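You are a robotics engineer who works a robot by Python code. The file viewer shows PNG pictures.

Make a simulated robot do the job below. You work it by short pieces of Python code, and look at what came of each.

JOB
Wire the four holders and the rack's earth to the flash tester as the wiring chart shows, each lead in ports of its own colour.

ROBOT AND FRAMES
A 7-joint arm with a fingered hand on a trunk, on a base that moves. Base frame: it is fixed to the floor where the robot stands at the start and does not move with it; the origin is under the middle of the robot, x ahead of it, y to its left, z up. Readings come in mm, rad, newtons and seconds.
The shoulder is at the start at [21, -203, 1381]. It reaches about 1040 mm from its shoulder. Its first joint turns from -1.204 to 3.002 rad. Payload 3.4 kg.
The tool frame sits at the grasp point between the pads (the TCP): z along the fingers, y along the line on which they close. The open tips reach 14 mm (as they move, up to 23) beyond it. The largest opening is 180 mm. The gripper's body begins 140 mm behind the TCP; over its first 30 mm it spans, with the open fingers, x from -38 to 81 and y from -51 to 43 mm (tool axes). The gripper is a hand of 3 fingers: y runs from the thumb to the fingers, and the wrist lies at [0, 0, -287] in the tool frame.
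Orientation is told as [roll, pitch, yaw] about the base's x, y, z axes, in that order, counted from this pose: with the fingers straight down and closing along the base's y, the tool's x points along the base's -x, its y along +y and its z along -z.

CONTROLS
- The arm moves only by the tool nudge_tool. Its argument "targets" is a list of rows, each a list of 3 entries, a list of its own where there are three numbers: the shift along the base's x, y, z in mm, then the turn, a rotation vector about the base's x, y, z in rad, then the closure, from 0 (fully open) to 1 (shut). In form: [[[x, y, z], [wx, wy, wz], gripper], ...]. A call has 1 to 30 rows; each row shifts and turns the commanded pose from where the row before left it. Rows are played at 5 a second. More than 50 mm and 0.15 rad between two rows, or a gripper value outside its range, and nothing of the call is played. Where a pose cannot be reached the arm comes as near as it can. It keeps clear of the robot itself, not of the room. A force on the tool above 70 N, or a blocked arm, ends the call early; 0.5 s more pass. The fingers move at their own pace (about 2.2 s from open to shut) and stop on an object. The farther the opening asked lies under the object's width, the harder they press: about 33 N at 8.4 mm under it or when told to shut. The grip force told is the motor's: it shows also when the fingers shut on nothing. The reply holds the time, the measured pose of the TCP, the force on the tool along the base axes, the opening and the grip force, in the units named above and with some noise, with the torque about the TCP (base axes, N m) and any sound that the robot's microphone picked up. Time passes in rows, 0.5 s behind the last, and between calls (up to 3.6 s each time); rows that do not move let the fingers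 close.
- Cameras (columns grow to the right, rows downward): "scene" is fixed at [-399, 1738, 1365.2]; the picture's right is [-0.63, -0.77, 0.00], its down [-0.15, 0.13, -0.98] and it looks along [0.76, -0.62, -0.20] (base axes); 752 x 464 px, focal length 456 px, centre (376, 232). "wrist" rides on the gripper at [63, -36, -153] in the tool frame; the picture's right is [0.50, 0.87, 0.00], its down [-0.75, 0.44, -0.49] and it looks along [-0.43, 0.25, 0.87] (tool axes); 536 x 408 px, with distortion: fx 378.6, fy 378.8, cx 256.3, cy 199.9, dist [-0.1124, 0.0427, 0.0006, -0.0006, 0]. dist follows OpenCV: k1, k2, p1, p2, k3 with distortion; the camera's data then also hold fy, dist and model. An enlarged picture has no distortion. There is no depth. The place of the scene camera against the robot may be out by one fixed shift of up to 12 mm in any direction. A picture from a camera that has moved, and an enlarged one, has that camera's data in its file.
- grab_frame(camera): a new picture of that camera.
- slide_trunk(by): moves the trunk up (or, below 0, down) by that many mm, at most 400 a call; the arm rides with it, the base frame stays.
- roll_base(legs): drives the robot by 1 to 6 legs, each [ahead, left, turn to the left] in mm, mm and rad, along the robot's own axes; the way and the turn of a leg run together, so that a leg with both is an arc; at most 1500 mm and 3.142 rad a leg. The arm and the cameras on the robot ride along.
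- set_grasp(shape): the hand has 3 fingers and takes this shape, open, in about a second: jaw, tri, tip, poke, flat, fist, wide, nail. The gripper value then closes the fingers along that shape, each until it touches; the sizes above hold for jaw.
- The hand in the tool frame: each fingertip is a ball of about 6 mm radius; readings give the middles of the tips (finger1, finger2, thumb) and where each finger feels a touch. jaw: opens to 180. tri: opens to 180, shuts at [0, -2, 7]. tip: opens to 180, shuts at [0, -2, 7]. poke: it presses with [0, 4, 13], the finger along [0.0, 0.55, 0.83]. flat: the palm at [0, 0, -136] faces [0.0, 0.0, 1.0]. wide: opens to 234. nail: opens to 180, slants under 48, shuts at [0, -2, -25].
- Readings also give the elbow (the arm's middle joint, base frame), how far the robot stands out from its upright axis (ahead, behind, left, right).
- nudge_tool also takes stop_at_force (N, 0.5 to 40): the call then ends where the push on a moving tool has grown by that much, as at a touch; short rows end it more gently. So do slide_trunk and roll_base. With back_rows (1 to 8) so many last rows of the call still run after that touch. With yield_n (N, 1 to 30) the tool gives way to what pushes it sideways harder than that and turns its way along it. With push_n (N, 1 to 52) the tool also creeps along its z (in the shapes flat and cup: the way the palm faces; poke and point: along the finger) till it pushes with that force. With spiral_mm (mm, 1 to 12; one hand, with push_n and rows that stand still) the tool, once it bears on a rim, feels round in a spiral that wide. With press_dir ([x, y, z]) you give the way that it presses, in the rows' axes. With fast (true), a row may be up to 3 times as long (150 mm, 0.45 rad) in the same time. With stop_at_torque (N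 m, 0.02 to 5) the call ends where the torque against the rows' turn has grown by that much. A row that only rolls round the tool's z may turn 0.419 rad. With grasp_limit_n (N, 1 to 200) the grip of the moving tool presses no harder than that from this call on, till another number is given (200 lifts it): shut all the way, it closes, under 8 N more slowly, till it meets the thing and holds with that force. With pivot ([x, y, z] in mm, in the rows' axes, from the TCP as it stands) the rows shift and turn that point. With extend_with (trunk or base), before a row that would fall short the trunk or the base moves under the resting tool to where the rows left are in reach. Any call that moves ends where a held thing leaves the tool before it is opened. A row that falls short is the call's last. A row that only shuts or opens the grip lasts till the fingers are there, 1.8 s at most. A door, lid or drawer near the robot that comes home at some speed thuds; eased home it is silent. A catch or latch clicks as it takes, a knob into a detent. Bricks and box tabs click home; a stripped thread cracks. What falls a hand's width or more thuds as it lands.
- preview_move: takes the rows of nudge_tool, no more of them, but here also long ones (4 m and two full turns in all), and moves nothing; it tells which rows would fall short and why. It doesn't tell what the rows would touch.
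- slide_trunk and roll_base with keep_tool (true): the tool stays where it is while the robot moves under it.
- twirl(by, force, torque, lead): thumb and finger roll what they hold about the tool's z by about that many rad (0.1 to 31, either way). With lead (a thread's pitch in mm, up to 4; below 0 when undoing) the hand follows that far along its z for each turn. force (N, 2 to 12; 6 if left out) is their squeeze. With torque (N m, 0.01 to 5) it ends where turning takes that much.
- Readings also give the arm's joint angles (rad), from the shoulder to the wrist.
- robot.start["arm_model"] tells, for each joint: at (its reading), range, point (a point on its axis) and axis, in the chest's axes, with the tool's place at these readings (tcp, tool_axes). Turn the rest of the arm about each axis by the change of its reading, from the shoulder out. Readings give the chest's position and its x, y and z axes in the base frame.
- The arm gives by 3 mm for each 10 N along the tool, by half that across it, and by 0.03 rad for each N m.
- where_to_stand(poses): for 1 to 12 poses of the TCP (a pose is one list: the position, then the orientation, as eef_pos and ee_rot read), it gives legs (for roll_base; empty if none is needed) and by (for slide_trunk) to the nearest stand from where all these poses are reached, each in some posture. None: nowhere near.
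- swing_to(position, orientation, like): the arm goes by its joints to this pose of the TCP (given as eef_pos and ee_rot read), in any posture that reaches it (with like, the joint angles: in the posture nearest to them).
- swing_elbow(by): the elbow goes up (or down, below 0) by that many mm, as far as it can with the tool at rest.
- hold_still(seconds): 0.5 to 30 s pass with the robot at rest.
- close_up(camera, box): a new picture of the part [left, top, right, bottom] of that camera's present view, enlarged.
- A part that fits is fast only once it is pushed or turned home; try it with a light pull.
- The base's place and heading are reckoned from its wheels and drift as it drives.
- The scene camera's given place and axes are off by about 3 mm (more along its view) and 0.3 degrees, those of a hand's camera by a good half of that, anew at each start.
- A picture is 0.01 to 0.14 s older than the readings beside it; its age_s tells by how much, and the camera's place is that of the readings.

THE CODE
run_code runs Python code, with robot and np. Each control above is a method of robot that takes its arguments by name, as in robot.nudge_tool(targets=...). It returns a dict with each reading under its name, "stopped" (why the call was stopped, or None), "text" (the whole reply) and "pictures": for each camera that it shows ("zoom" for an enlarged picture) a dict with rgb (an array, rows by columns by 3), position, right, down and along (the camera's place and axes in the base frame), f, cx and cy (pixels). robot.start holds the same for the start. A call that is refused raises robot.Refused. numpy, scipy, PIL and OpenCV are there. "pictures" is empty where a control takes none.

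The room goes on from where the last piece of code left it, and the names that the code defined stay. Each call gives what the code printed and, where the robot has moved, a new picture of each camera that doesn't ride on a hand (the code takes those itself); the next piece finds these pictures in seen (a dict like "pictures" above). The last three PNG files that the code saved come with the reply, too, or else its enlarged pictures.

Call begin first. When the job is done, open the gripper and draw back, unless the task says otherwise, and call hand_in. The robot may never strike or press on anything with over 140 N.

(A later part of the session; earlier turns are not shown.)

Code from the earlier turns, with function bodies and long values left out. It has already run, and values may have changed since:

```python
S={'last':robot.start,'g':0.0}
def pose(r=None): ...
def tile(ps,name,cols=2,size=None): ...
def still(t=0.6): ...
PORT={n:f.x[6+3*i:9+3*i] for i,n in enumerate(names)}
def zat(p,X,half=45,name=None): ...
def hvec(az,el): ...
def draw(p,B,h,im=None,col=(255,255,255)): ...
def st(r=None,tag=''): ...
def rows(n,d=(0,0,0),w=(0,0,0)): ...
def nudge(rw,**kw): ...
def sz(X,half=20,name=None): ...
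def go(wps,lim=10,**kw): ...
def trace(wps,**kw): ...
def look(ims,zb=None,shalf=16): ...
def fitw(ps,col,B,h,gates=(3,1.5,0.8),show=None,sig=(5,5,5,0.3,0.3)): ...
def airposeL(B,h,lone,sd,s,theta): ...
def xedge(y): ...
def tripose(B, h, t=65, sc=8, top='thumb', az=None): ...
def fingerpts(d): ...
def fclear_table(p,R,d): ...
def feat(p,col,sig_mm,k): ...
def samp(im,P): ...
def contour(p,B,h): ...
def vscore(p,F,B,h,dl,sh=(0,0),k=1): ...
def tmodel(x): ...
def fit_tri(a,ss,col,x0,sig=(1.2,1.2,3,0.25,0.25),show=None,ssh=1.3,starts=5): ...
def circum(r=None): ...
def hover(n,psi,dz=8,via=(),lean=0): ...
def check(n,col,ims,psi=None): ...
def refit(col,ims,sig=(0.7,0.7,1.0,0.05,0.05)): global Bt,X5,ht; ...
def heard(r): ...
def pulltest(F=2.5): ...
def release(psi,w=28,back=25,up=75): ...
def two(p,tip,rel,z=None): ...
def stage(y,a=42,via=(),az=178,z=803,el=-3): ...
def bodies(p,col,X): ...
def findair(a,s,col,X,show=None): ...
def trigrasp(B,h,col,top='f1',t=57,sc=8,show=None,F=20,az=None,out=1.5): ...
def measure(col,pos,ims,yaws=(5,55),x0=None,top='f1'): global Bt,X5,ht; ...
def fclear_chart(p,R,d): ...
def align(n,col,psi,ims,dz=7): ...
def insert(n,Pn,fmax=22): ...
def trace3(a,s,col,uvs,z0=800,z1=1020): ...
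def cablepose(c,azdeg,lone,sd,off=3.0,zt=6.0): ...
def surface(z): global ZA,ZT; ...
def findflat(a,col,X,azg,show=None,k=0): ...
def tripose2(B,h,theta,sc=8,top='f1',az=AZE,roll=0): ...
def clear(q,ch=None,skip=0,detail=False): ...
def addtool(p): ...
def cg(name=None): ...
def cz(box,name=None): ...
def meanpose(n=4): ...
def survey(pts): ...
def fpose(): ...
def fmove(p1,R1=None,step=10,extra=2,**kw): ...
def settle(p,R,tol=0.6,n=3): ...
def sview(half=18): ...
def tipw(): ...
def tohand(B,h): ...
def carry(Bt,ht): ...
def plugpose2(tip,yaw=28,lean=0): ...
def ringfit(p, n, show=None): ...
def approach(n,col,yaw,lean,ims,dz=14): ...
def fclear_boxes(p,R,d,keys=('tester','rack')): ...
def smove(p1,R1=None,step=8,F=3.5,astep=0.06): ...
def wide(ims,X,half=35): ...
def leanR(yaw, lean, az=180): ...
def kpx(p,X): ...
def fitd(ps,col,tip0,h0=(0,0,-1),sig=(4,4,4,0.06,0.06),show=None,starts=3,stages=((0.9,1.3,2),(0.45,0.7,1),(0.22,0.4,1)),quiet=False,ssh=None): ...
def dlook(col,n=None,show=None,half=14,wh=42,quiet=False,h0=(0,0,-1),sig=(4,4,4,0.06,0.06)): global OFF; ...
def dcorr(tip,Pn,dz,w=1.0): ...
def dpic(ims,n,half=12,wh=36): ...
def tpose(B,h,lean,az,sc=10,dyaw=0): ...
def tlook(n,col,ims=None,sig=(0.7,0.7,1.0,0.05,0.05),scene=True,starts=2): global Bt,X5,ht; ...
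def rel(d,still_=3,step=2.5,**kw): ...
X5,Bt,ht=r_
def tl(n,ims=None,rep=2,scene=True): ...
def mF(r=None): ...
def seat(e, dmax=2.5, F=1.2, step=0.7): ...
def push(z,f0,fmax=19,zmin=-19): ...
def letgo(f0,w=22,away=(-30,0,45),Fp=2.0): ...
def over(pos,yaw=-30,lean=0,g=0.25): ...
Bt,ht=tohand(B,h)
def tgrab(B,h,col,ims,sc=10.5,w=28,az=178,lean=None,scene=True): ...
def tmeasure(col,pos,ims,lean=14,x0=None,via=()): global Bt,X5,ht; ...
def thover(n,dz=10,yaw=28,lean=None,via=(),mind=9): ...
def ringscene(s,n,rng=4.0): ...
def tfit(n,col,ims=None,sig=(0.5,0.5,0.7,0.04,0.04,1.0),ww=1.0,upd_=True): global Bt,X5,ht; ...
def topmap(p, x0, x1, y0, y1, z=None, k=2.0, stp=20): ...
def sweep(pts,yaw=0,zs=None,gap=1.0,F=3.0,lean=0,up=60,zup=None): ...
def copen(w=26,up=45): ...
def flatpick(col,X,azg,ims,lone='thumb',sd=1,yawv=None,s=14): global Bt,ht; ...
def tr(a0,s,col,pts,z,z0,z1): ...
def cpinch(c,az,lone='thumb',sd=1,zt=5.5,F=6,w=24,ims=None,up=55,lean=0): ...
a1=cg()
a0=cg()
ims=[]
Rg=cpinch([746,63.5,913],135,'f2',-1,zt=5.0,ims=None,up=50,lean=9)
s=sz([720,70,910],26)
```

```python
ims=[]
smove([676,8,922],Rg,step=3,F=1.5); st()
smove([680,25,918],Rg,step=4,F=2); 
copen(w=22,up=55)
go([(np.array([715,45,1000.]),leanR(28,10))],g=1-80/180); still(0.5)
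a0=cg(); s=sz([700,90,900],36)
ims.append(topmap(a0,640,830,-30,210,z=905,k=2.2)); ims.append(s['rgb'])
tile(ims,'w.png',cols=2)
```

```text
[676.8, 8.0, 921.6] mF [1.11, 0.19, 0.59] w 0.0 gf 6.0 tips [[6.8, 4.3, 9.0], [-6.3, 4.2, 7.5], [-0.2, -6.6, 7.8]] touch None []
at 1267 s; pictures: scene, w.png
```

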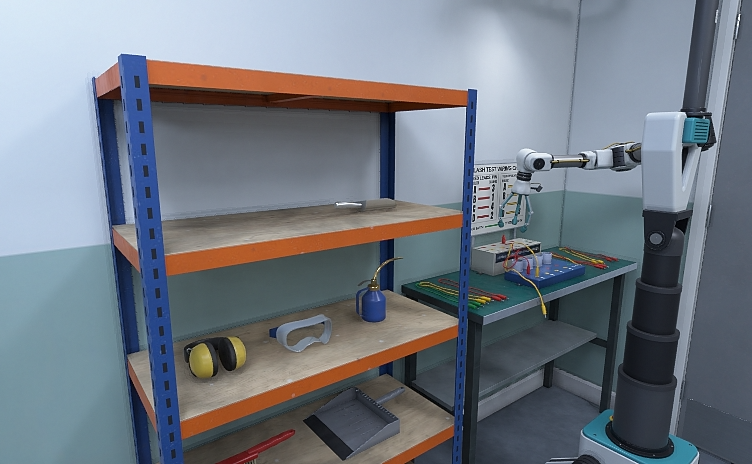

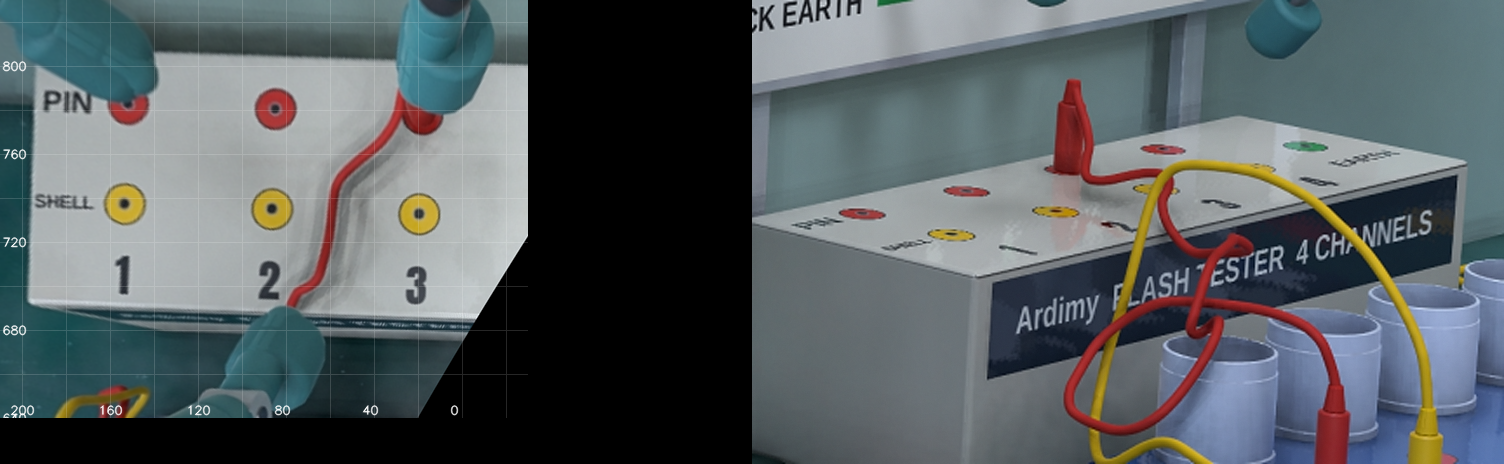

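```python
def refind(col,y,ims,z=765,scene=True):
    go([(np.array([385,y+4,860.]),leanR(0,0))],g=1-60/180,step=30); still(0.8)
    a=cz([130,30,400,235]); s=sz([400,y,z],24)
    B,h=findair(a,s,col,[400,y,z],ims)
    print('from edge %.1f'%(xedge(B[1])-B[0]))
    return B,h
ims=[]
go([(np.array([600,120,1070.]),leanR(20,5)),(np.array([420,250,1000.]),leanR(0,0))],g=1-60/180)
B,h=refind('y',270,ims)
tile(ims,'w.png',cols=2)
```

```text
blob [407.42  287.463 761.431] [0.6189218761717483, 0.6189218761716336] [-0.399  0.114 -0.91 ]
fitw B [413.437 285.778 773.827] az 163.7 el -65.8 [(91, 0.12), (229, 0.08)]
from edge 19.0
at 1272 s; pictures: scene, w.png
```

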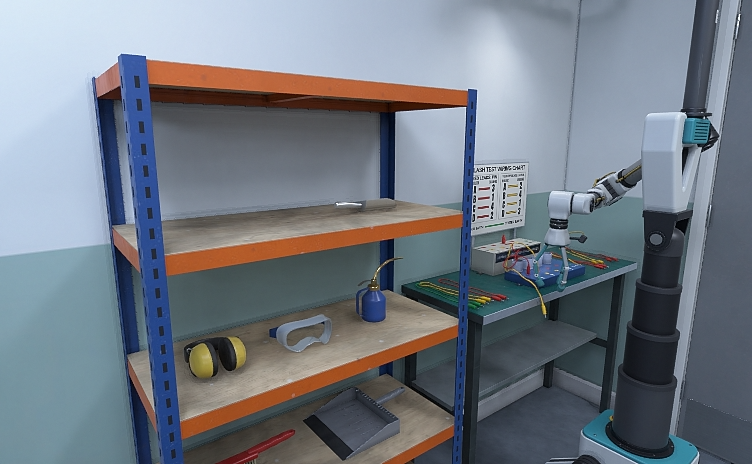

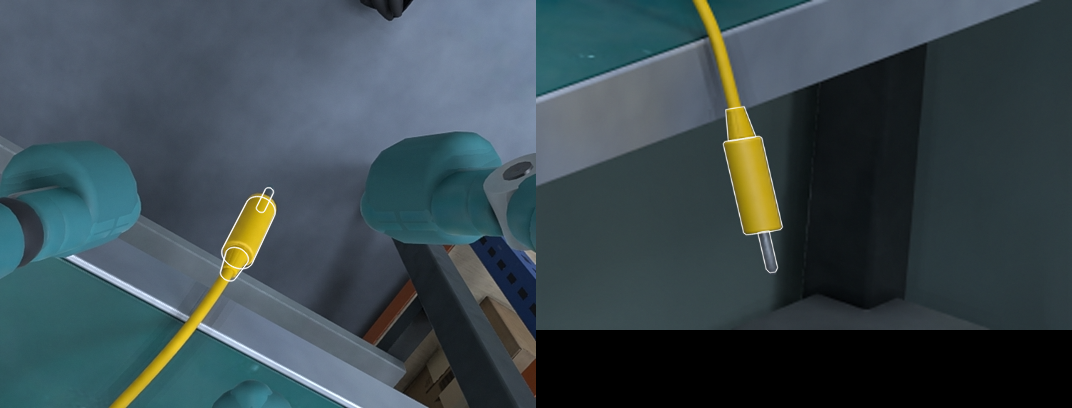

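```python
def tgrab(B,h,col,ims,sc=10.5,w=26,az=178,lean=None,scene=True,out=1.5,clr=4.5,tmin=53):
    u=hvec(np.radians(az),0)
    def tp_(B,h,lean):
        pg,Rg=tpose(B,h,lean,az,sc); return pg+u*out,Rg
    if lean is None:
        for lean in range(0,40,1):
            pg,Rg=tp_(B,h,lean)
            if fclear_table(pg,Rg,w/2)>=clr: break
    pg,Rg=tp_(B,h,lean)
    t=90-np.degrees(np.arccos(Rg[:,2]@h))
    print('lean',lean,'t %.0f'%t,'clear %.1f'%fclear_table(pg,Rg,w/2))
    if t<tmin: raise RuntimeError('t too small')
    off=u*(9+0.5*lean)+np.array([0,0,max(0,26-0.7*lean)])
    go([(pg+off+u*15+[0,0,max(45,835-pg[2]-off[2])],Rg)],g=1-(w+6)/180,step=25)
    S['g']=1-w/180
    smove(pg+off+u*10*(lean>12),Rg,step=10,F=3)
    for k in range(2):
        nudge(rows(3))
        a0=cg(); a=zat(a0,B+10*h,70); ps=[a]+([sz(B+12*h,18)] if scene else [])
        B,h=fitd(ps,col,B+43*h,h0=h,sig=(3,3,3,0.08,0.08),show=ims if k else None,starts=2,quiet=True)
        pg,Rg=tp_(B,h,lean)
        gp=a['tR'].T@(B+sc*h+u*out-a['tp'])
        if k==0: smove(pg,Rg,step=5,F=2.5)
    d=gp-[0,0,6.5]; print('grip pt off',d.round(1),'h',h.round(2),S['last']['stopped'])
    if np.linalg.norm(d)>6 or S['last']['stopped']: raise RuntimeError('off')
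    if np.linalg.norm(d)>1.6: rel(a['tR']@d,still_=2,stop_at_force=2.5)
    S['g']=1.0
    nudge(rows(7),grasp_limit_n=8)
    nudge(rows(3),grasp_limit_n=12); st(tag='12N')
    if S['last']['width']<3.5: raise RuntimeError('empty?')
    p0,Ra=pose()
    smove(p0+u*(6+0.7*lean)+[0,0,30],Rg,step=6,F=2.5)
    return lean
ims=[]
ln=tgrab(B,h,'y',ims,out=2.5)
tmeasure('y',[500,290,930],ims)
tile(ims,'w.png',cols=2)
```

```text
lean 13 t 53 clear 4.5
grip pt off [-1.7 -0.4  1. ] h [-0.39  0.11 -0.91] None
12N [405.6, 286.6, 768.7] mF [0.15, 0.39, 0.11] w 10.7 gf 12.4 tips [[7.8, 5.0, 6.0], [-10.0, 5.0, 7.3], [0.7, -9.3, 5.3]] touch [[5.3, 4.0, 7.7], [-6.6, 2.7, 6.6], [-0.5, -6.1, 4.2]] []
tri c [-1.231  1.409] s 11.6 h [0.259 0.243 0.935] t 69.2 tip [ 6.884  9.021 35.846] shifts [-0.722 -1.316] score 61
at 1297 s; pictures: scene, w.png
```

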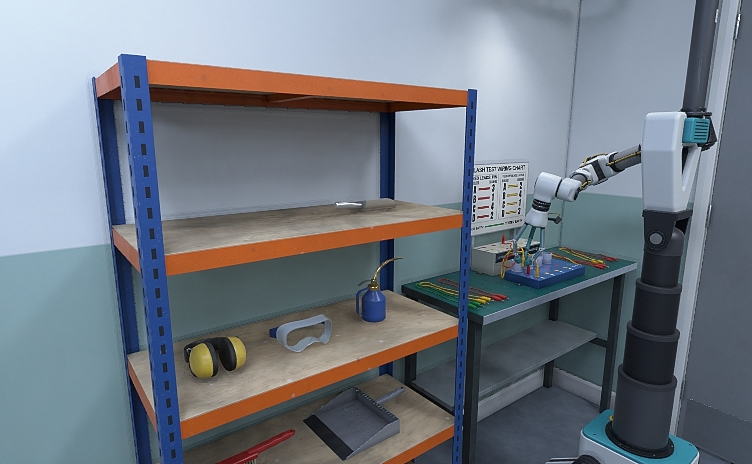

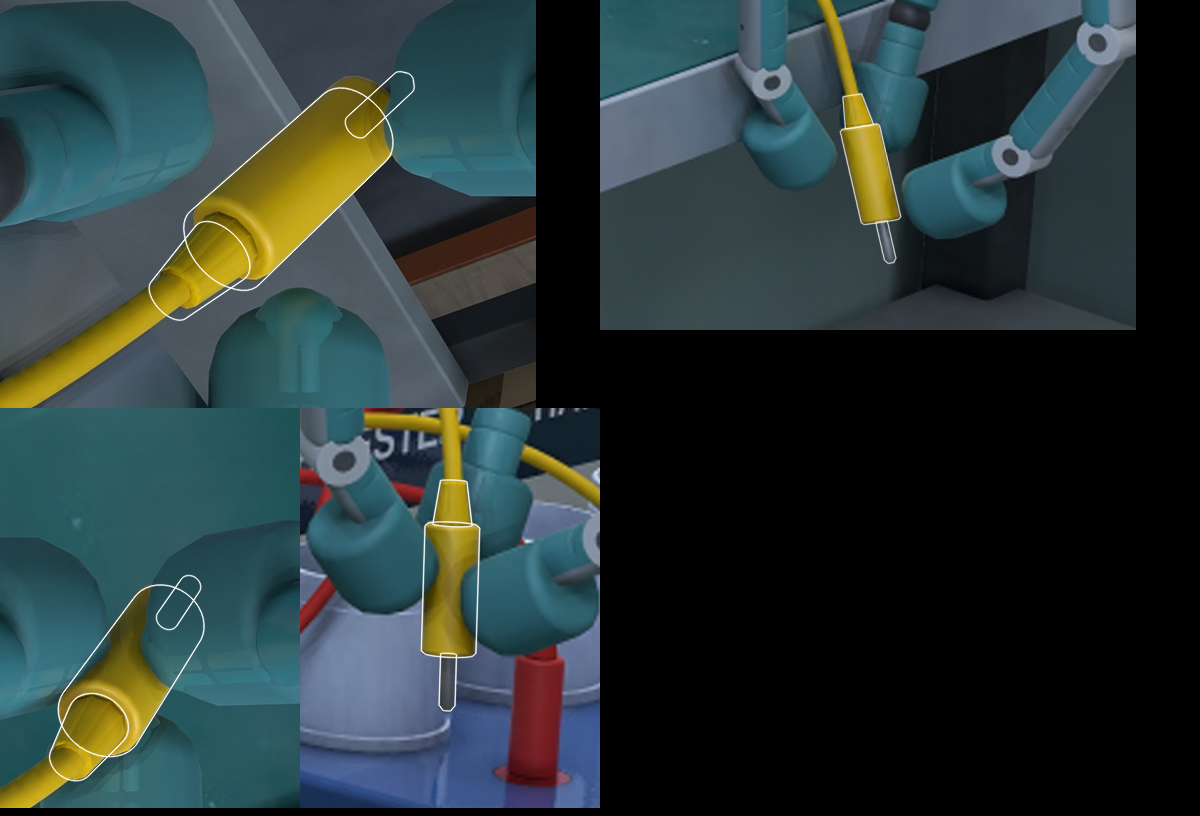

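```python
ims=[]
n='2y'
thover(n,dz=12,via=[(540,280,1010),(650,180,1050),(715,100,1020)])
e=tfit(n,'y',ims,upd_=True)
s=sz([660,140,930],50); ims.append(s['rgb'])
tile(ims,'w.png',cols=1)
```

```text
lean 0 (69.26741601396304, 'chart', array([734.,  87., 951.])) {'tester': 4.2, 'rack': 98.4, 'holders': 77.7}
  err [ 1.75  0.27 13.03] (prior [ 1.92  0.68 11.96] ) h [ 0.038  0.007 -0.999] z [ 1.4  0.2 -0.5 -1.1 -0.3 -1.8] ring 38 0.72 [-1.9 -0.5] [-0.1 -0.1 -0.1]
at 1322 s; pictures: scene, w.png
```

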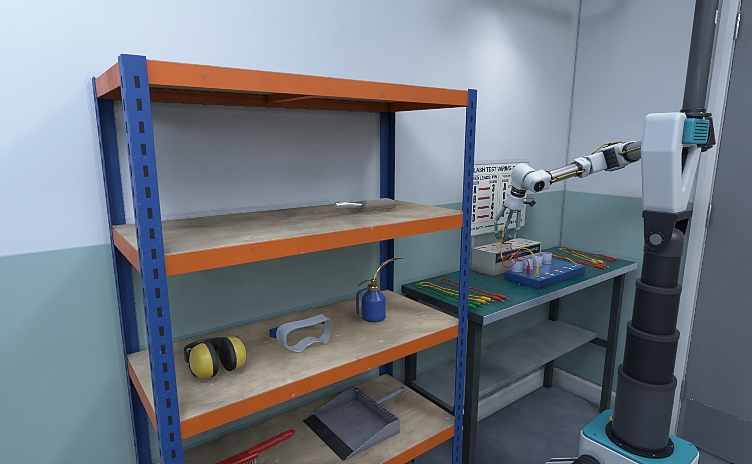

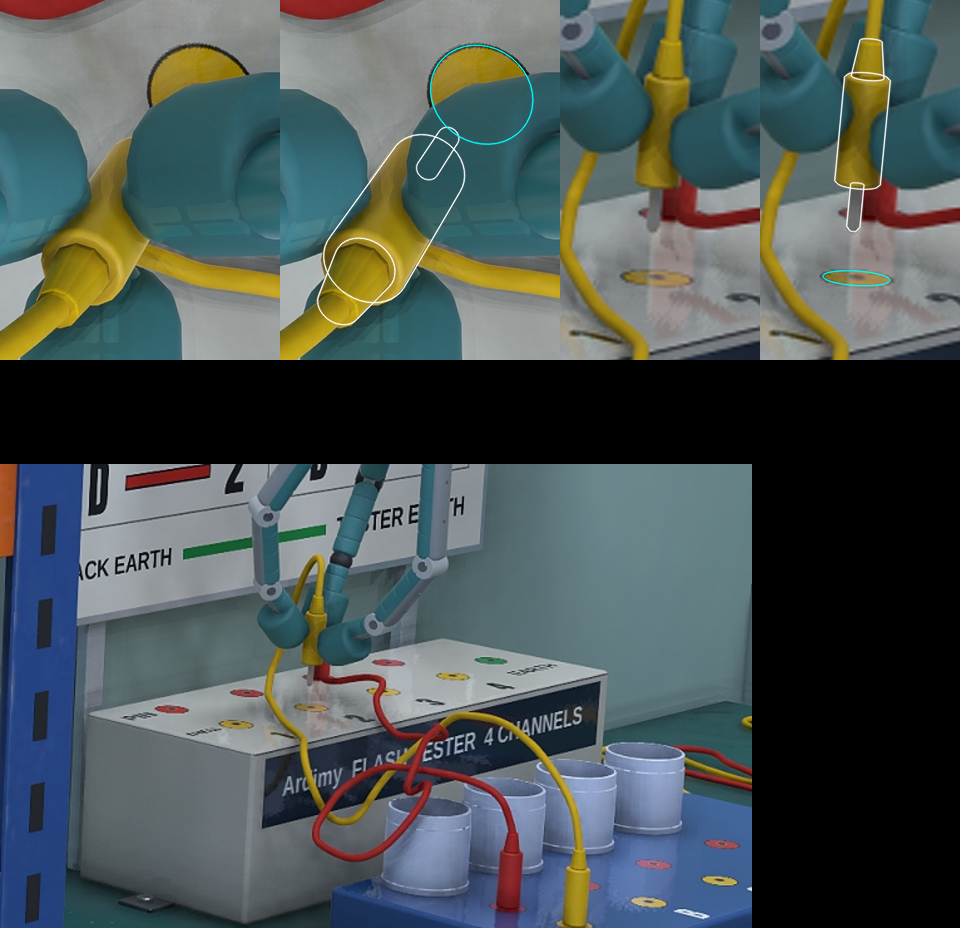

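```python
def tinsert(n,col,e,ims,away=(-25,0,50),w=22):
    rel([-e[0],-e[1],3-e[2]],still_=4)
    e=tfit(n,col,None,upd_=False,sig=(0.35,0.35,0.5,0.025,0.025,1.0))
    if np.hypot(*e[:2])>1.3 or e[2]>4.5:
        rel([-e[0]*0.8,-e[1]*0.8,2.8-e[2]],still_=4)
        e=tfit(n,col,None,upd_=False,sig=(0.35,0.35,0.5,0.025,0.025,1.0))
        if np.hypot(*e[:2])>1.5: tfit(n,col,ims,upd_=False); raise RuntimeError('aim')
    e=e.copy(); _,Ra=pose(); h=Ra@ht
    lat=e[:2]+h[:2]*e[2]; e[:2]-=0.35*lat
    z,f0=seat(e,dmax=3.0)
    e2=tfit(n,col,ims,upd_=False)
    if z>-1.7 or e2[2]>-1.0:
        rel([0,0,4]); print('RIM? lifted'); return False,f0
    ok=push(z,f0,zmin=-21.5)
    if ok: ok=letgo(f0,w=w,away=away)
    return ok,f0
def seat(e,dmax=2.5,F=1.1,step=0.7):
    _,Ra=pose(); h=Ra@ht; z=e[2]
    nudge(rows(4)); f0=mF(); log=[]
    lat=-(e[:2]+h[:2]*z/abs(h[2])); first=True
    while z>-dmax:
        d=h*(step if z<1.8 else min(z-1.0,2.0))
        if first: d=d+np.r_[lat,0]; first=False
        nudge(rows(1,tuple(d.tolist()))+rows(3)); z+=d[2]
        f=mF()-f0; log.append('%.1f:%.1f'%(z,f[2]))
        if f[2]>F: break
    print('  seat',' '.join(log)); return z,f0
def push(z,f0,fmax=19,zmin=-21.5):
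    _,Ra=pose(); h=Ra@ht; L=43-X5[2]+z*0.7
    lat=h[:2]*L; log=[]; snap=False; i=0
    while z>zmin:
        d=np.r_[lat/3 if i<3 else (0,0),-0.8 if i<3 else -1.3]; i+=1
        r=nudge(rows(1,tuple(d.tolist()))+rows(2)); z+=d[2]
        f=mF()-f0; log.append('%.0f:%.1f'%(z,f[2]))
        if 'snap' in r['text'] or 'click' in r['text']: snap=True; break
        if f[2]>fmax: break
        if i>=5 and f[2]<1.2: print('  force lost'); break
        if np.hypot(f[0],f[1])>5: print('  side force',f); break
    print('  push',' '.join(log),'side',f[:2].round(1),'SNAP' if snap else 'NO SNAP'); return snap
ims=[]
ok,f0=tinsert(n,'y',e,ims)
s=sz([680,120,920],45); ims.append(s['rgb'])
tile(ims,'w.png',cols=1)
```

```text
err [-0.35  0.15  2.93] (prior [-0.43  0.26  2.17] ) h [ 0.042  0.005 -0.999] z [-0.5 -0.   0.7 -0.1 -0.2 -0.4] ring 29 0.66 [-2.1 -0.6] [-0.1 -0.1 -0.1]
  seat 1.0:0.3 0.3:0.1 -0.4:0.1 -1.1:0.1 -1.8:0.6 -2.5:1.5
  err [-0.45  0.31 -1.89] (prior [ 0.27  0.25 -3.55] ) h [ 0.025  0.02  -0.999] z [-0.5 -0.2  0.8  0.2  0.4 -1.2] ring 24 0.63 [-1.5 -0.4] [-0.1 -0.1 -0.1]
  push -3:2.1 -4:2.8 -5:3.4 -6:4.7 -7:3.3 -9:3.2 -10:4.0 -11:5.2 -13:6.9 -14:8.1 -15:9.0 -17:11.2 -18:12.3 -19:9.5 side [-1.4  0.6] SNAP
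  pull [4.7, 3.3, 3.7, 2.0, 1.5, -0.7] NOT HELD
 [698.2, 90.1, 1007.1] mF [-0.03, -0.36, 0.21] w 22.4 gf 0.0 tips [[15.0, 9.6, 7.0], [-14.0, 9.3, 6.5], [0.7, -18.1, 7.1]] touch None []
at 1371 s; pictures: scene, w.png
```

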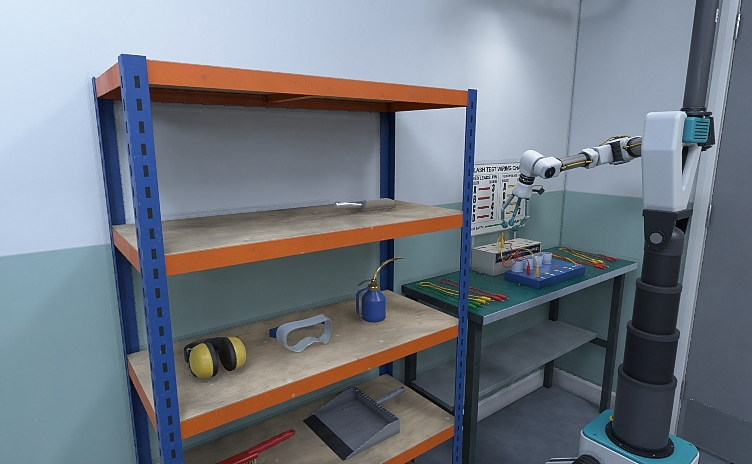

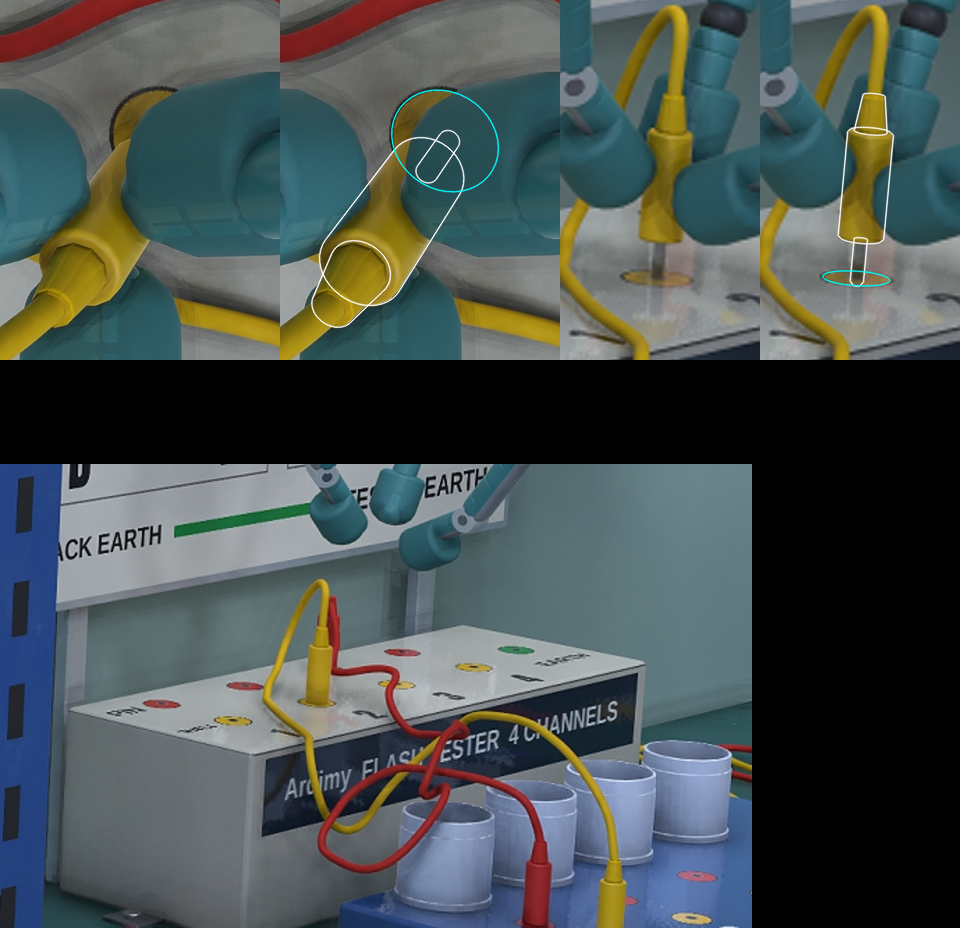

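```python
def letgo(f0,w=22,away=(-30,0,45),Fp=2.0):
    log=[]
    f=mF()-f0
    rel([f[0]*0.15,f[1]*0.15,max(f[2],0)*0.4],still_=3)
    for i in range(9):
        f=mF()-f0; log.append(round(float(f[2]),1))
        if f[2]<-Fp: break
        r=rel([0,0,0.8],still_=3)
    held=f[2]<-Fp
    rel([0,0,f[2]*0.3],still_=1)
    print('  pull',log,'HELD' if held else 'NOT CONFIRMED')
    S['g']=1-w/180; nudge(rows(5))
    p0,Ra=pose()
    smove(p0-Ra[:,2]*32,Ra,step=6,F=2.5)
    r=S['last']
    if not r['stopped']: smove(p0-Ra[:,2]*32+np.array(away,float),Ra,step=8,F=2.5)
    if S['last']['stopped']: st()
    return held
def seatedpic(n):
    s=sz(PORT[n]+[0,0,18],10); im=draw(s,PORT[n]+[0,0,30.3],np.array([0,0,-1.]))
    return np.hstack([s['rgb'][60:400,296:456],im[60:400,296:456]])
ims=[seatedpic('2y')]
go([(np.array([705,110,1030.]),leanR(28,10))],g=1-90/180); still(0.5)
a0=cg()
ims.append(topmap(a0,620,830,-30,240,z=905,k=2.0))
go([(np.array([560,120,1030.]),leanR(28,0))],g=1-90/180); still(0.5)
a0=cg()
ims.append(topmap(a0,470,680,-30,240,z=840,k=2.0))
tile(ims,'w.png',cols=3)
```

```text
at 1375 s; pictures: scene, w.png
```

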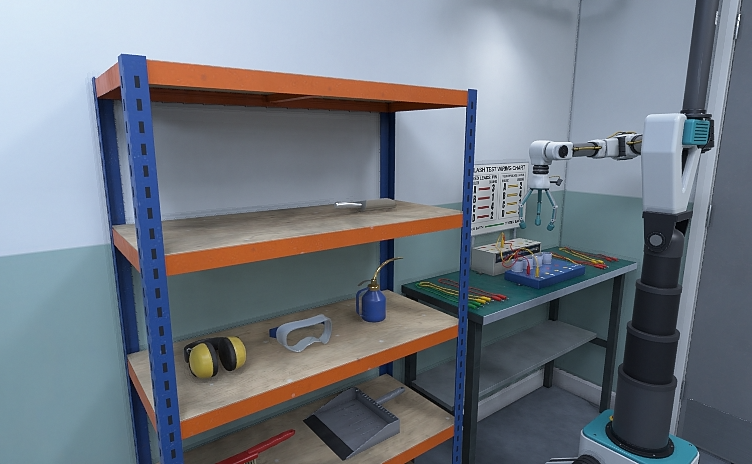

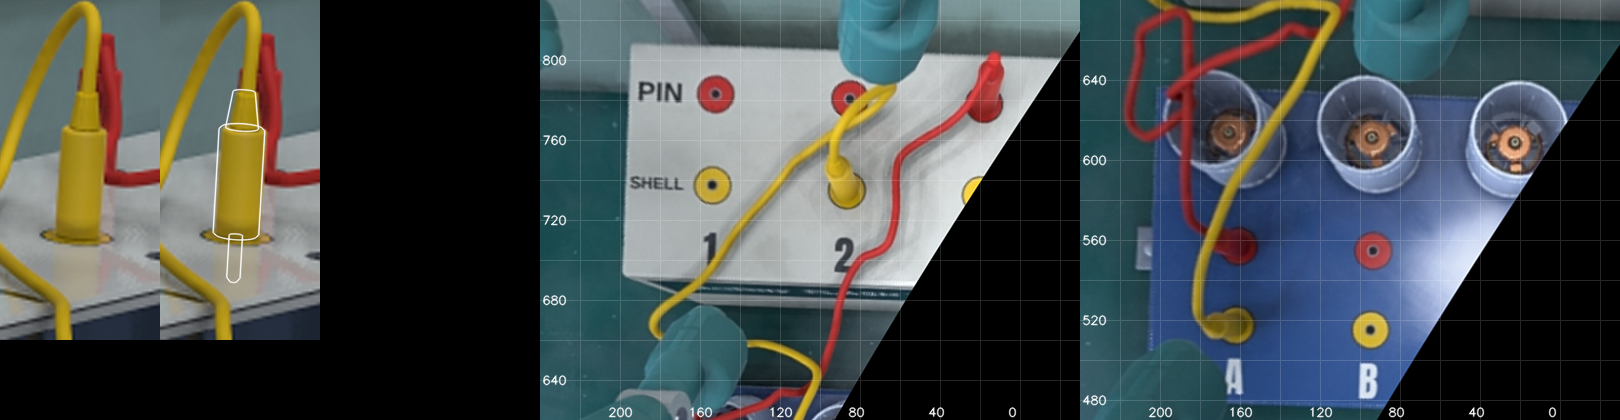

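```python
ims=[]
go([(np.array([510,300,1000.]),leanR(10,0))],g=1-60/180)
flatpick('r',(507,403),179,ims)
a,s=stage(315,a=43)
B,h=findair(a,s,'r',[400,315,760],ims)
print('from edge',xedge(B[1])-B[0]); Bs_,hs_=B,h
go([(np.array([500,410,930.]),leanR(-10,0))],g=1-90/180); still(0.5)
a0=cg()
ims=ims[1:]+[topmap(a0,430,720,260,560,k=1.4)]
tile(ims,'w.png',cols=2)
```

```text
fit B [520.258 401.214 806.3  ] az 178.7 el 0.0 [(290, 0.05)]
fit B [521.671 402.24  806.3  ] az 178.9 el -0.0 [(208, 0.05)]
fit B [520.077 403.007 806.3  ] az 178.6 el 0.0 [(301, 0.06)]
pressed [506.6, 407.1, 815.2] mF [-0.59, 0.22, 2.25] w 27.6 gf 0.1 tips [[17.8, 10.0, 6.8], [-17.1, 9.8, 7.4], [-0.1, -21.6, 7.0]] touch [[18.8, 9.3, 14.7], [-17.3, 10.6, 14.3], [2.6, -22.5, 15.7]] []
fit B [520.124 401.713 806.3  ] az 178.7 el -0.0 [(334, 0.05)]
pinch pt in hand [-0.721 -5.241  7.301]
shut [506.9, 406.6, 814.9] mF [-0.39, -0.66, 2.3] w 12.0 gf 10.0 tips [[4.0, 6.4, 5.9], [-4.7, 5.4, 5.1], [0.7, -13.0, 7.0]] touch [[3.0, 2.6, 6.1], [-3.8, 3.3, 5.7], [-0.5, -9.8, 7.2]] []
 [376.1, 320.6, 810.3] mF [0.09, -0.15, -0.05] w 11.9 gf 10.0 tips [[4.0, 6.4, 5.9], [-4.7, 5.4, 5.1], [0.7, -13.0, 7.0]] touch [[1.6, 3.4, 7.8], [-3.7, 3.2, 5.4], [-0.5, -10.2, 7.8]] []
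blob [398.529 322.604 762.089] [1.2787250148596834, 1.27872501485981] [-0.515  0.082 -0.853]
fitw B [407.01  321.226 774.101] az 171.3 el -59.0 [(97, 0.14), (243, 0.1)]
from edge 26.662220768897384
at 1403 s; pictures: scene, w.png
```

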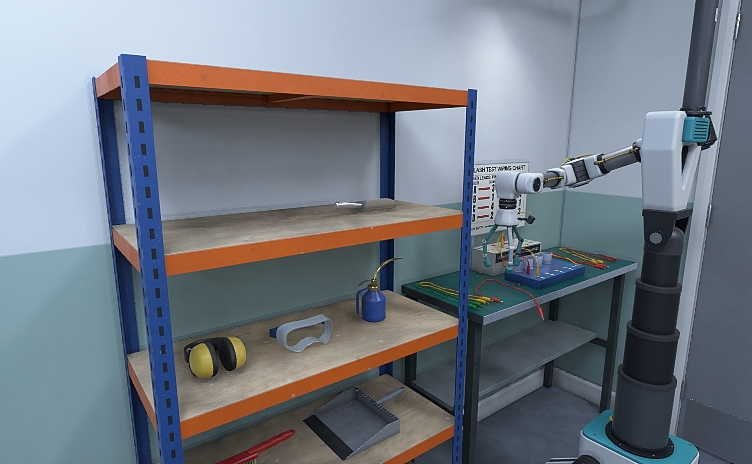

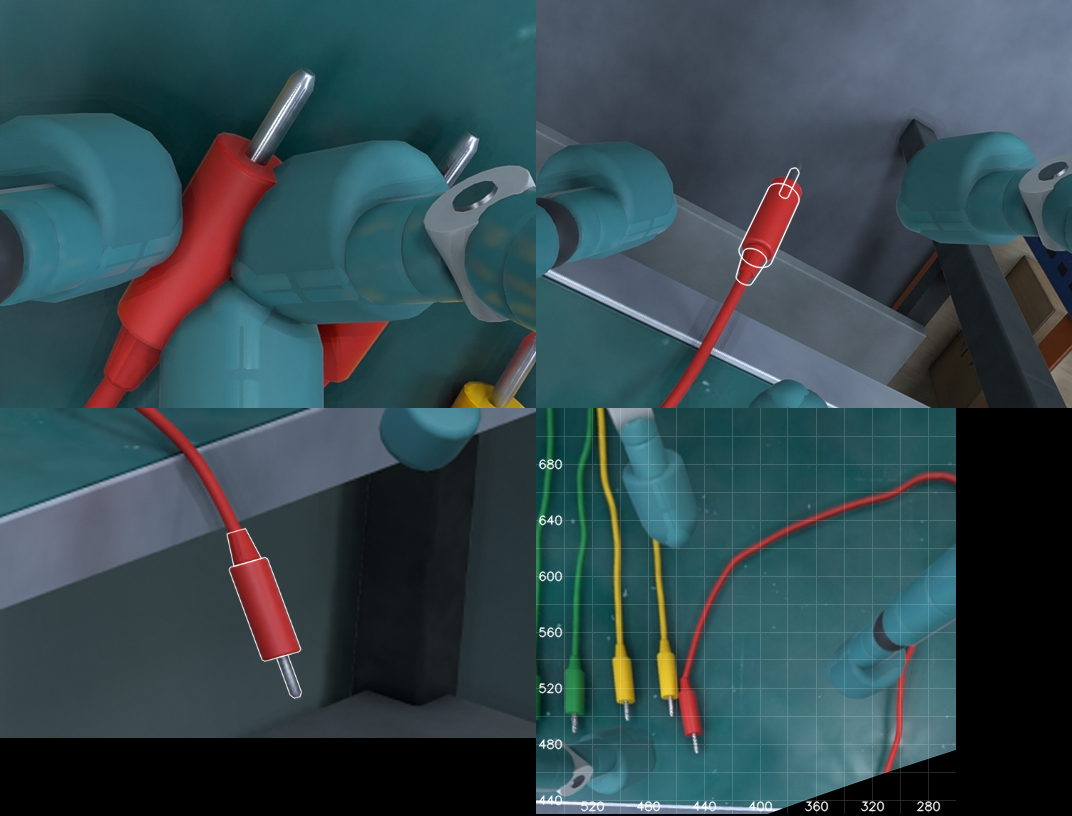

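```python
ims=[]
go([(np.array([400,330,900.]),leanR(10,0))],g=1-50/180)
ln=tgrab(Bs_,hs_,'r',ims)
ims=[]
tmeasure('r',[480,290,930],ims)
n='Br'
thover(n,dz=12,via=[(490,260,1020),(520,110,1020),(545,92,960)])
e=tfit(n,'r',ims,upd_=True,ww=0.5)
s=sz([600,200,900],55); ims.append(s['rgb'])
tile(ims,'w.png',cols=2)
```

```text
lean 0 t 59 clear 5.4
grip pt off [-0.7  0.1  0.1] h [-0.51  0.09 -0.86] None
12N [399.3, 322.2, 771.9] mF [0.26, 0.08, 0.38] w 9.7 gf 12.1 tips [[8.2, 5.5, 6.1], [-9.6, 6.0, 7.3], [0.2, -8.4, 6.1]] touch [[4.5, 3.4, 7.9], [-6.8, 5.3, 6.3], [-1.3, -4.6, 6.2]] []
tri c [-2.13   1.813] s 11.1 h [0.25  0.219 0.943] t 70.6 tip [ 5.857  8.798 36.582] shifts [-1.952 -0.639] score 53
lean 0 (112.12890040816029, 'holders', array([551.,  93., 887.])) {'tester': 117.5, 'rack': 4.6, 'holders': 18.9}
  err [ 1.6   2.82 13.16] (prior [ 0.58  1.86 12.24] ) h [ 0.059  0.041 -0.997] z [ 0.9  0.3  0.2 -1.9  0.2 -1. ] ring 42 0.45 [-0.2 -1.2] [0.1 0.2 0. ]
at 1449 s; pictures: scene, w.png
```

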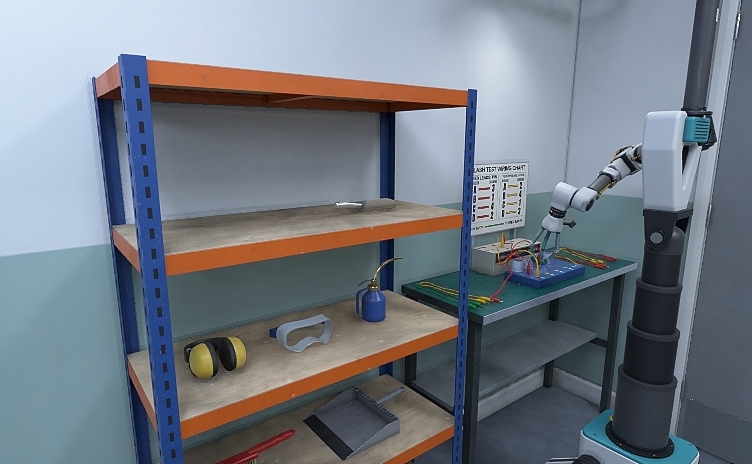

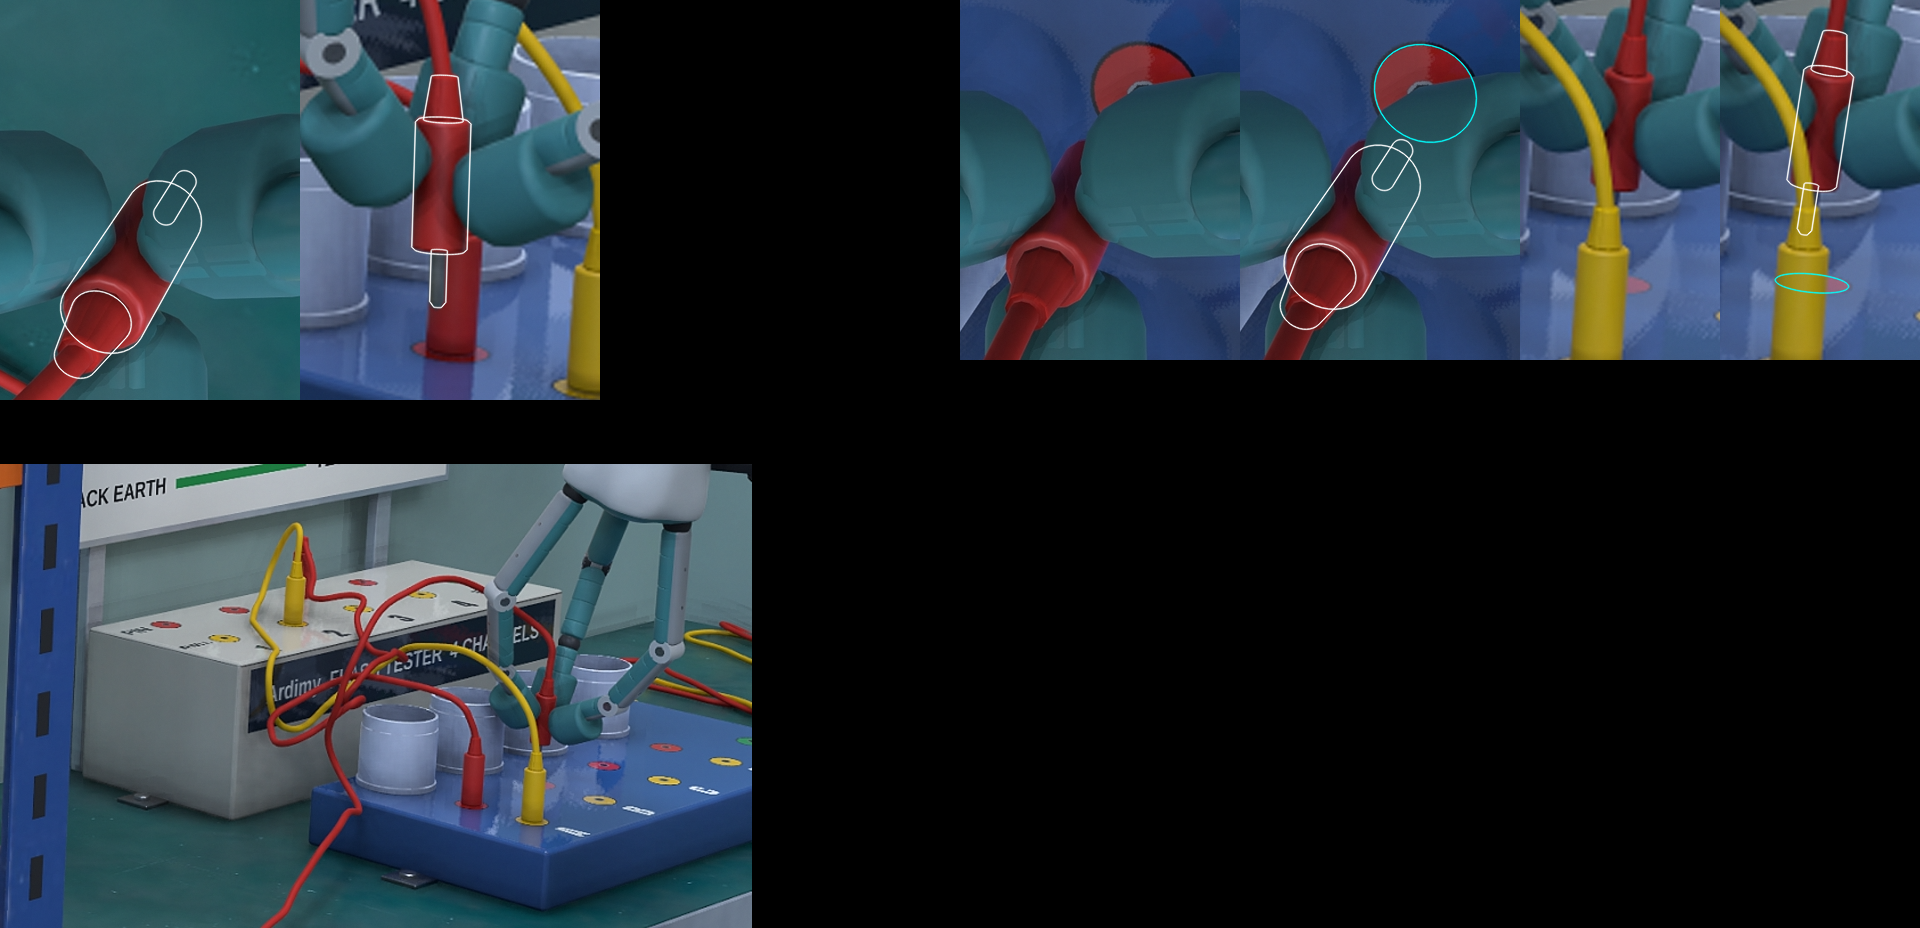

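```python
_ringscene=ringscene
def ringscene(s,n,rng=2.0):
    P,q=_ringscene(s,n,rng)
    if q<0.55 or np.linalg.norm(P-PORT[n])>1.5: return PORT[n]+SCO,q
    return P,q
SCO=np.array([-0.05,0,-0.1])
ims=[]
X5=np.array([-2.13,1.813,11.1,0.25/0.943,0.219/0.943]); Bt,ht=tmodel(X5)
rel([13,9,2],still_=4,stop_at_force=2)
e=tfit(n,'r',ims,upd_=False,ww=0.7)
nudge(rows(2))
e2=tfit(n,'r',None,upd_=False,ww=0.7)
tile(ims,'w.png',cols=1)
```

```text
err [14.43  9.28 14.74] (prior [13.22 10.64 14.05] ) h [ 0.064 -0.034 -0.997] z [ 0.9  0.3 -0.1 -1.1 -1.6 -0.9] ring 73 0.45 [-0.4 -0.7] [-0.   0.  -0.1]
  err [14.37  9.38 14.71] (prior [13.1  10.6  14.04] ) h [ 0.064 -0.033 -0.997] z [ 0.9  0.4  0.1 -1.1 -1.6 -0.8] ring 73 0.45 [-0.4 -0.6] [-0.   0.  -0.1]
at 1452 s; pictures: scene, w.png
```

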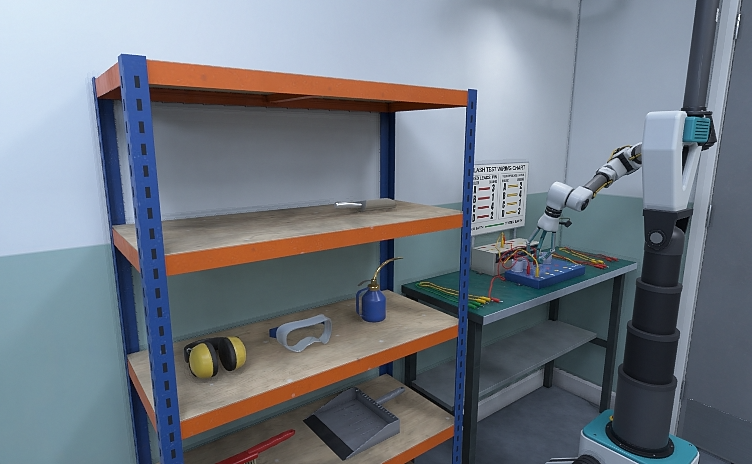

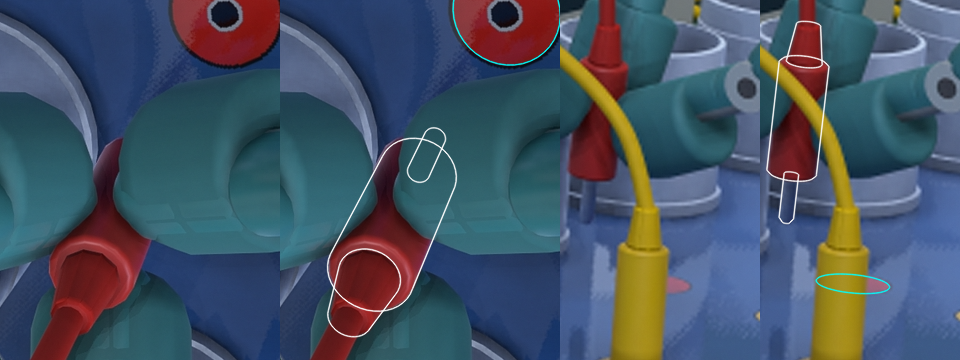

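```python
ims=[]
e=tfit(n,'r',None,upd_=True,ww=0.7)
rel([-e[0],-e[1],5-e[2]],still_=4)
e=tfit(n,'r',ims,upd_=False,sig=(0.35,0.35,0.5,0.025,0.025,1.0))
tile(ims,'w.png',cols=1)
```

```text
err [14.28  9.29 14.71] (prior [13.1  10.6  14.04] ) h [ 0.062 -0.034 -0.997] z [ 0.8  0.4 -0.3 -1.1 -1.6 -1. ] ring 73 0.45 [-0.4 -0.6] [-0.   0.  -0.1]
  err [0.91 0.2  4.98] (prior [1.02 0.03 3.7 ] ) h [ 0.076 -0.022 -0.997] z [ 0.1  0.3  0.6 -0.8  0.1 -1.1] ring 30 0.42 [-1.8 -0.6] [-0.   0.  -0.1]
at 1455 s; pictures: scene, w.png
```

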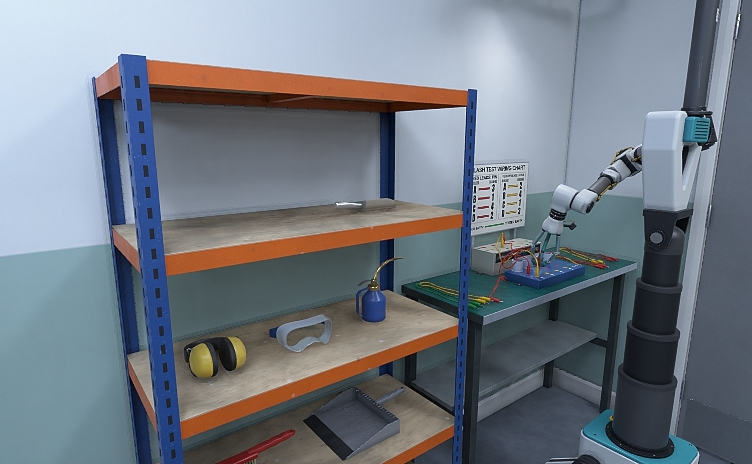

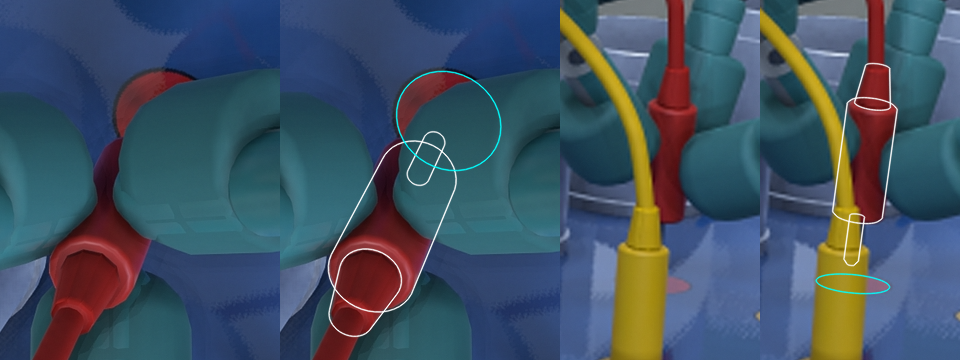

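```python
def tfinish(n,col,e,ims,away=(-25,0,50),w=22):
    z,f0=seat(np.array(e,float),dmax=3.0)
    e2=tfit(n,col,ims,upd_=False)
    if z>-1.7:
        rel([0,0,4]); print('RIM? lifted'); return False,f0
    ok=push(z,f0)
    if ok: ok=letgo(f0,w=w,away=away)
    return ok,f0
ims=[]
ok,f0=tfinish(n,'r',[0.45,0.1,5.0],ims)
s=sz([600,250,880],60); ims.append(s['rgb'])
tile(ims,'w.png',cols=1)
```

```text
seat 3.0:-0.1 1.0:-0.3 0.3:-0.4 -0.4:0.3 -1.1:0.4 -1.8:0.4 -2.5:1.1
  err [ 0.58  1.33 -1.93] (prior [ 0.26  0.5  -4.21] ) h [ 0.097  0.005 -0.995] z [ 0.  -0.   1.1 -1.3  0.4 -1.7] ring 22 0.38 [-1.5 -1.8] [-0.   0.  -0.1]
  push -3:2.0 -4:2.6 -5:3.3 -6:2.8 -7:3.1 -9:4.4 -10:4.9 -11:6.6 -13:7.4 -14:8.0 -15:10.1 -17:11.2 -18:9.6 side [-1.8  0.1] SNAP
  pull [3.5, 2.9, 0.8, -1.1, -4.0] HELD
at 1483 s; pictures: scene, w.png
```

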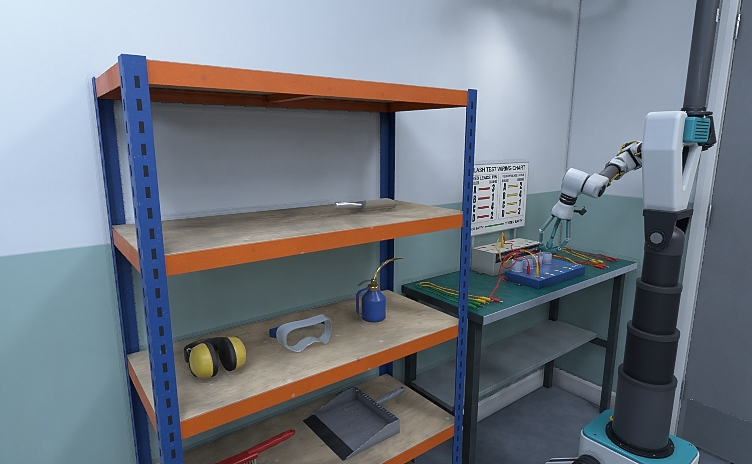

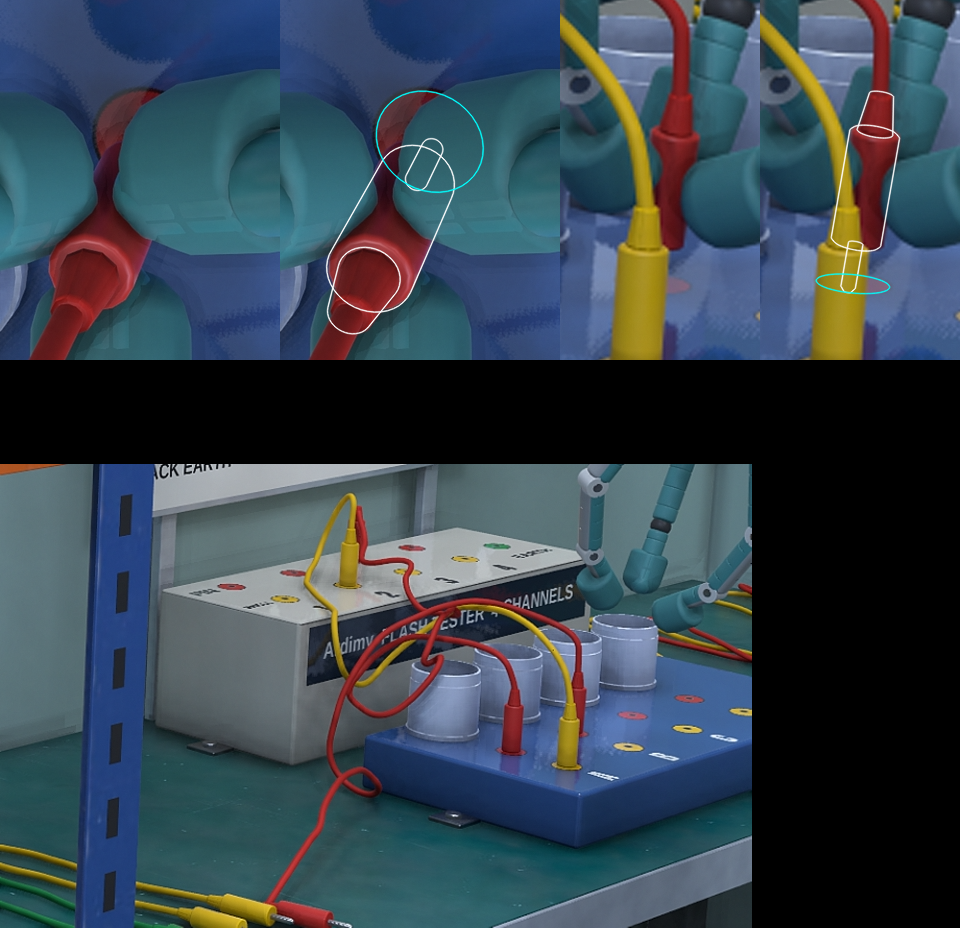

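```python
ims=[]
go([(np.array([470,200,1020.]),leanR(15,5)),(np.array([530,370,930.]),leanR(-10,0))],g=1-90/180); still(0.5); a1=cg()
go([(np.array([490,430,920.]),leanR(-10,0))],g=1-90/180); still(0.5); a0=cg()
ims=[topmap(a0,440,680,280,520,k=2),topmap(a1,440,680,280,520,k=2)]
tile(ims,'w.png',cols=2)
```

```text
at 1489 s; pictures: scene, w.png
```

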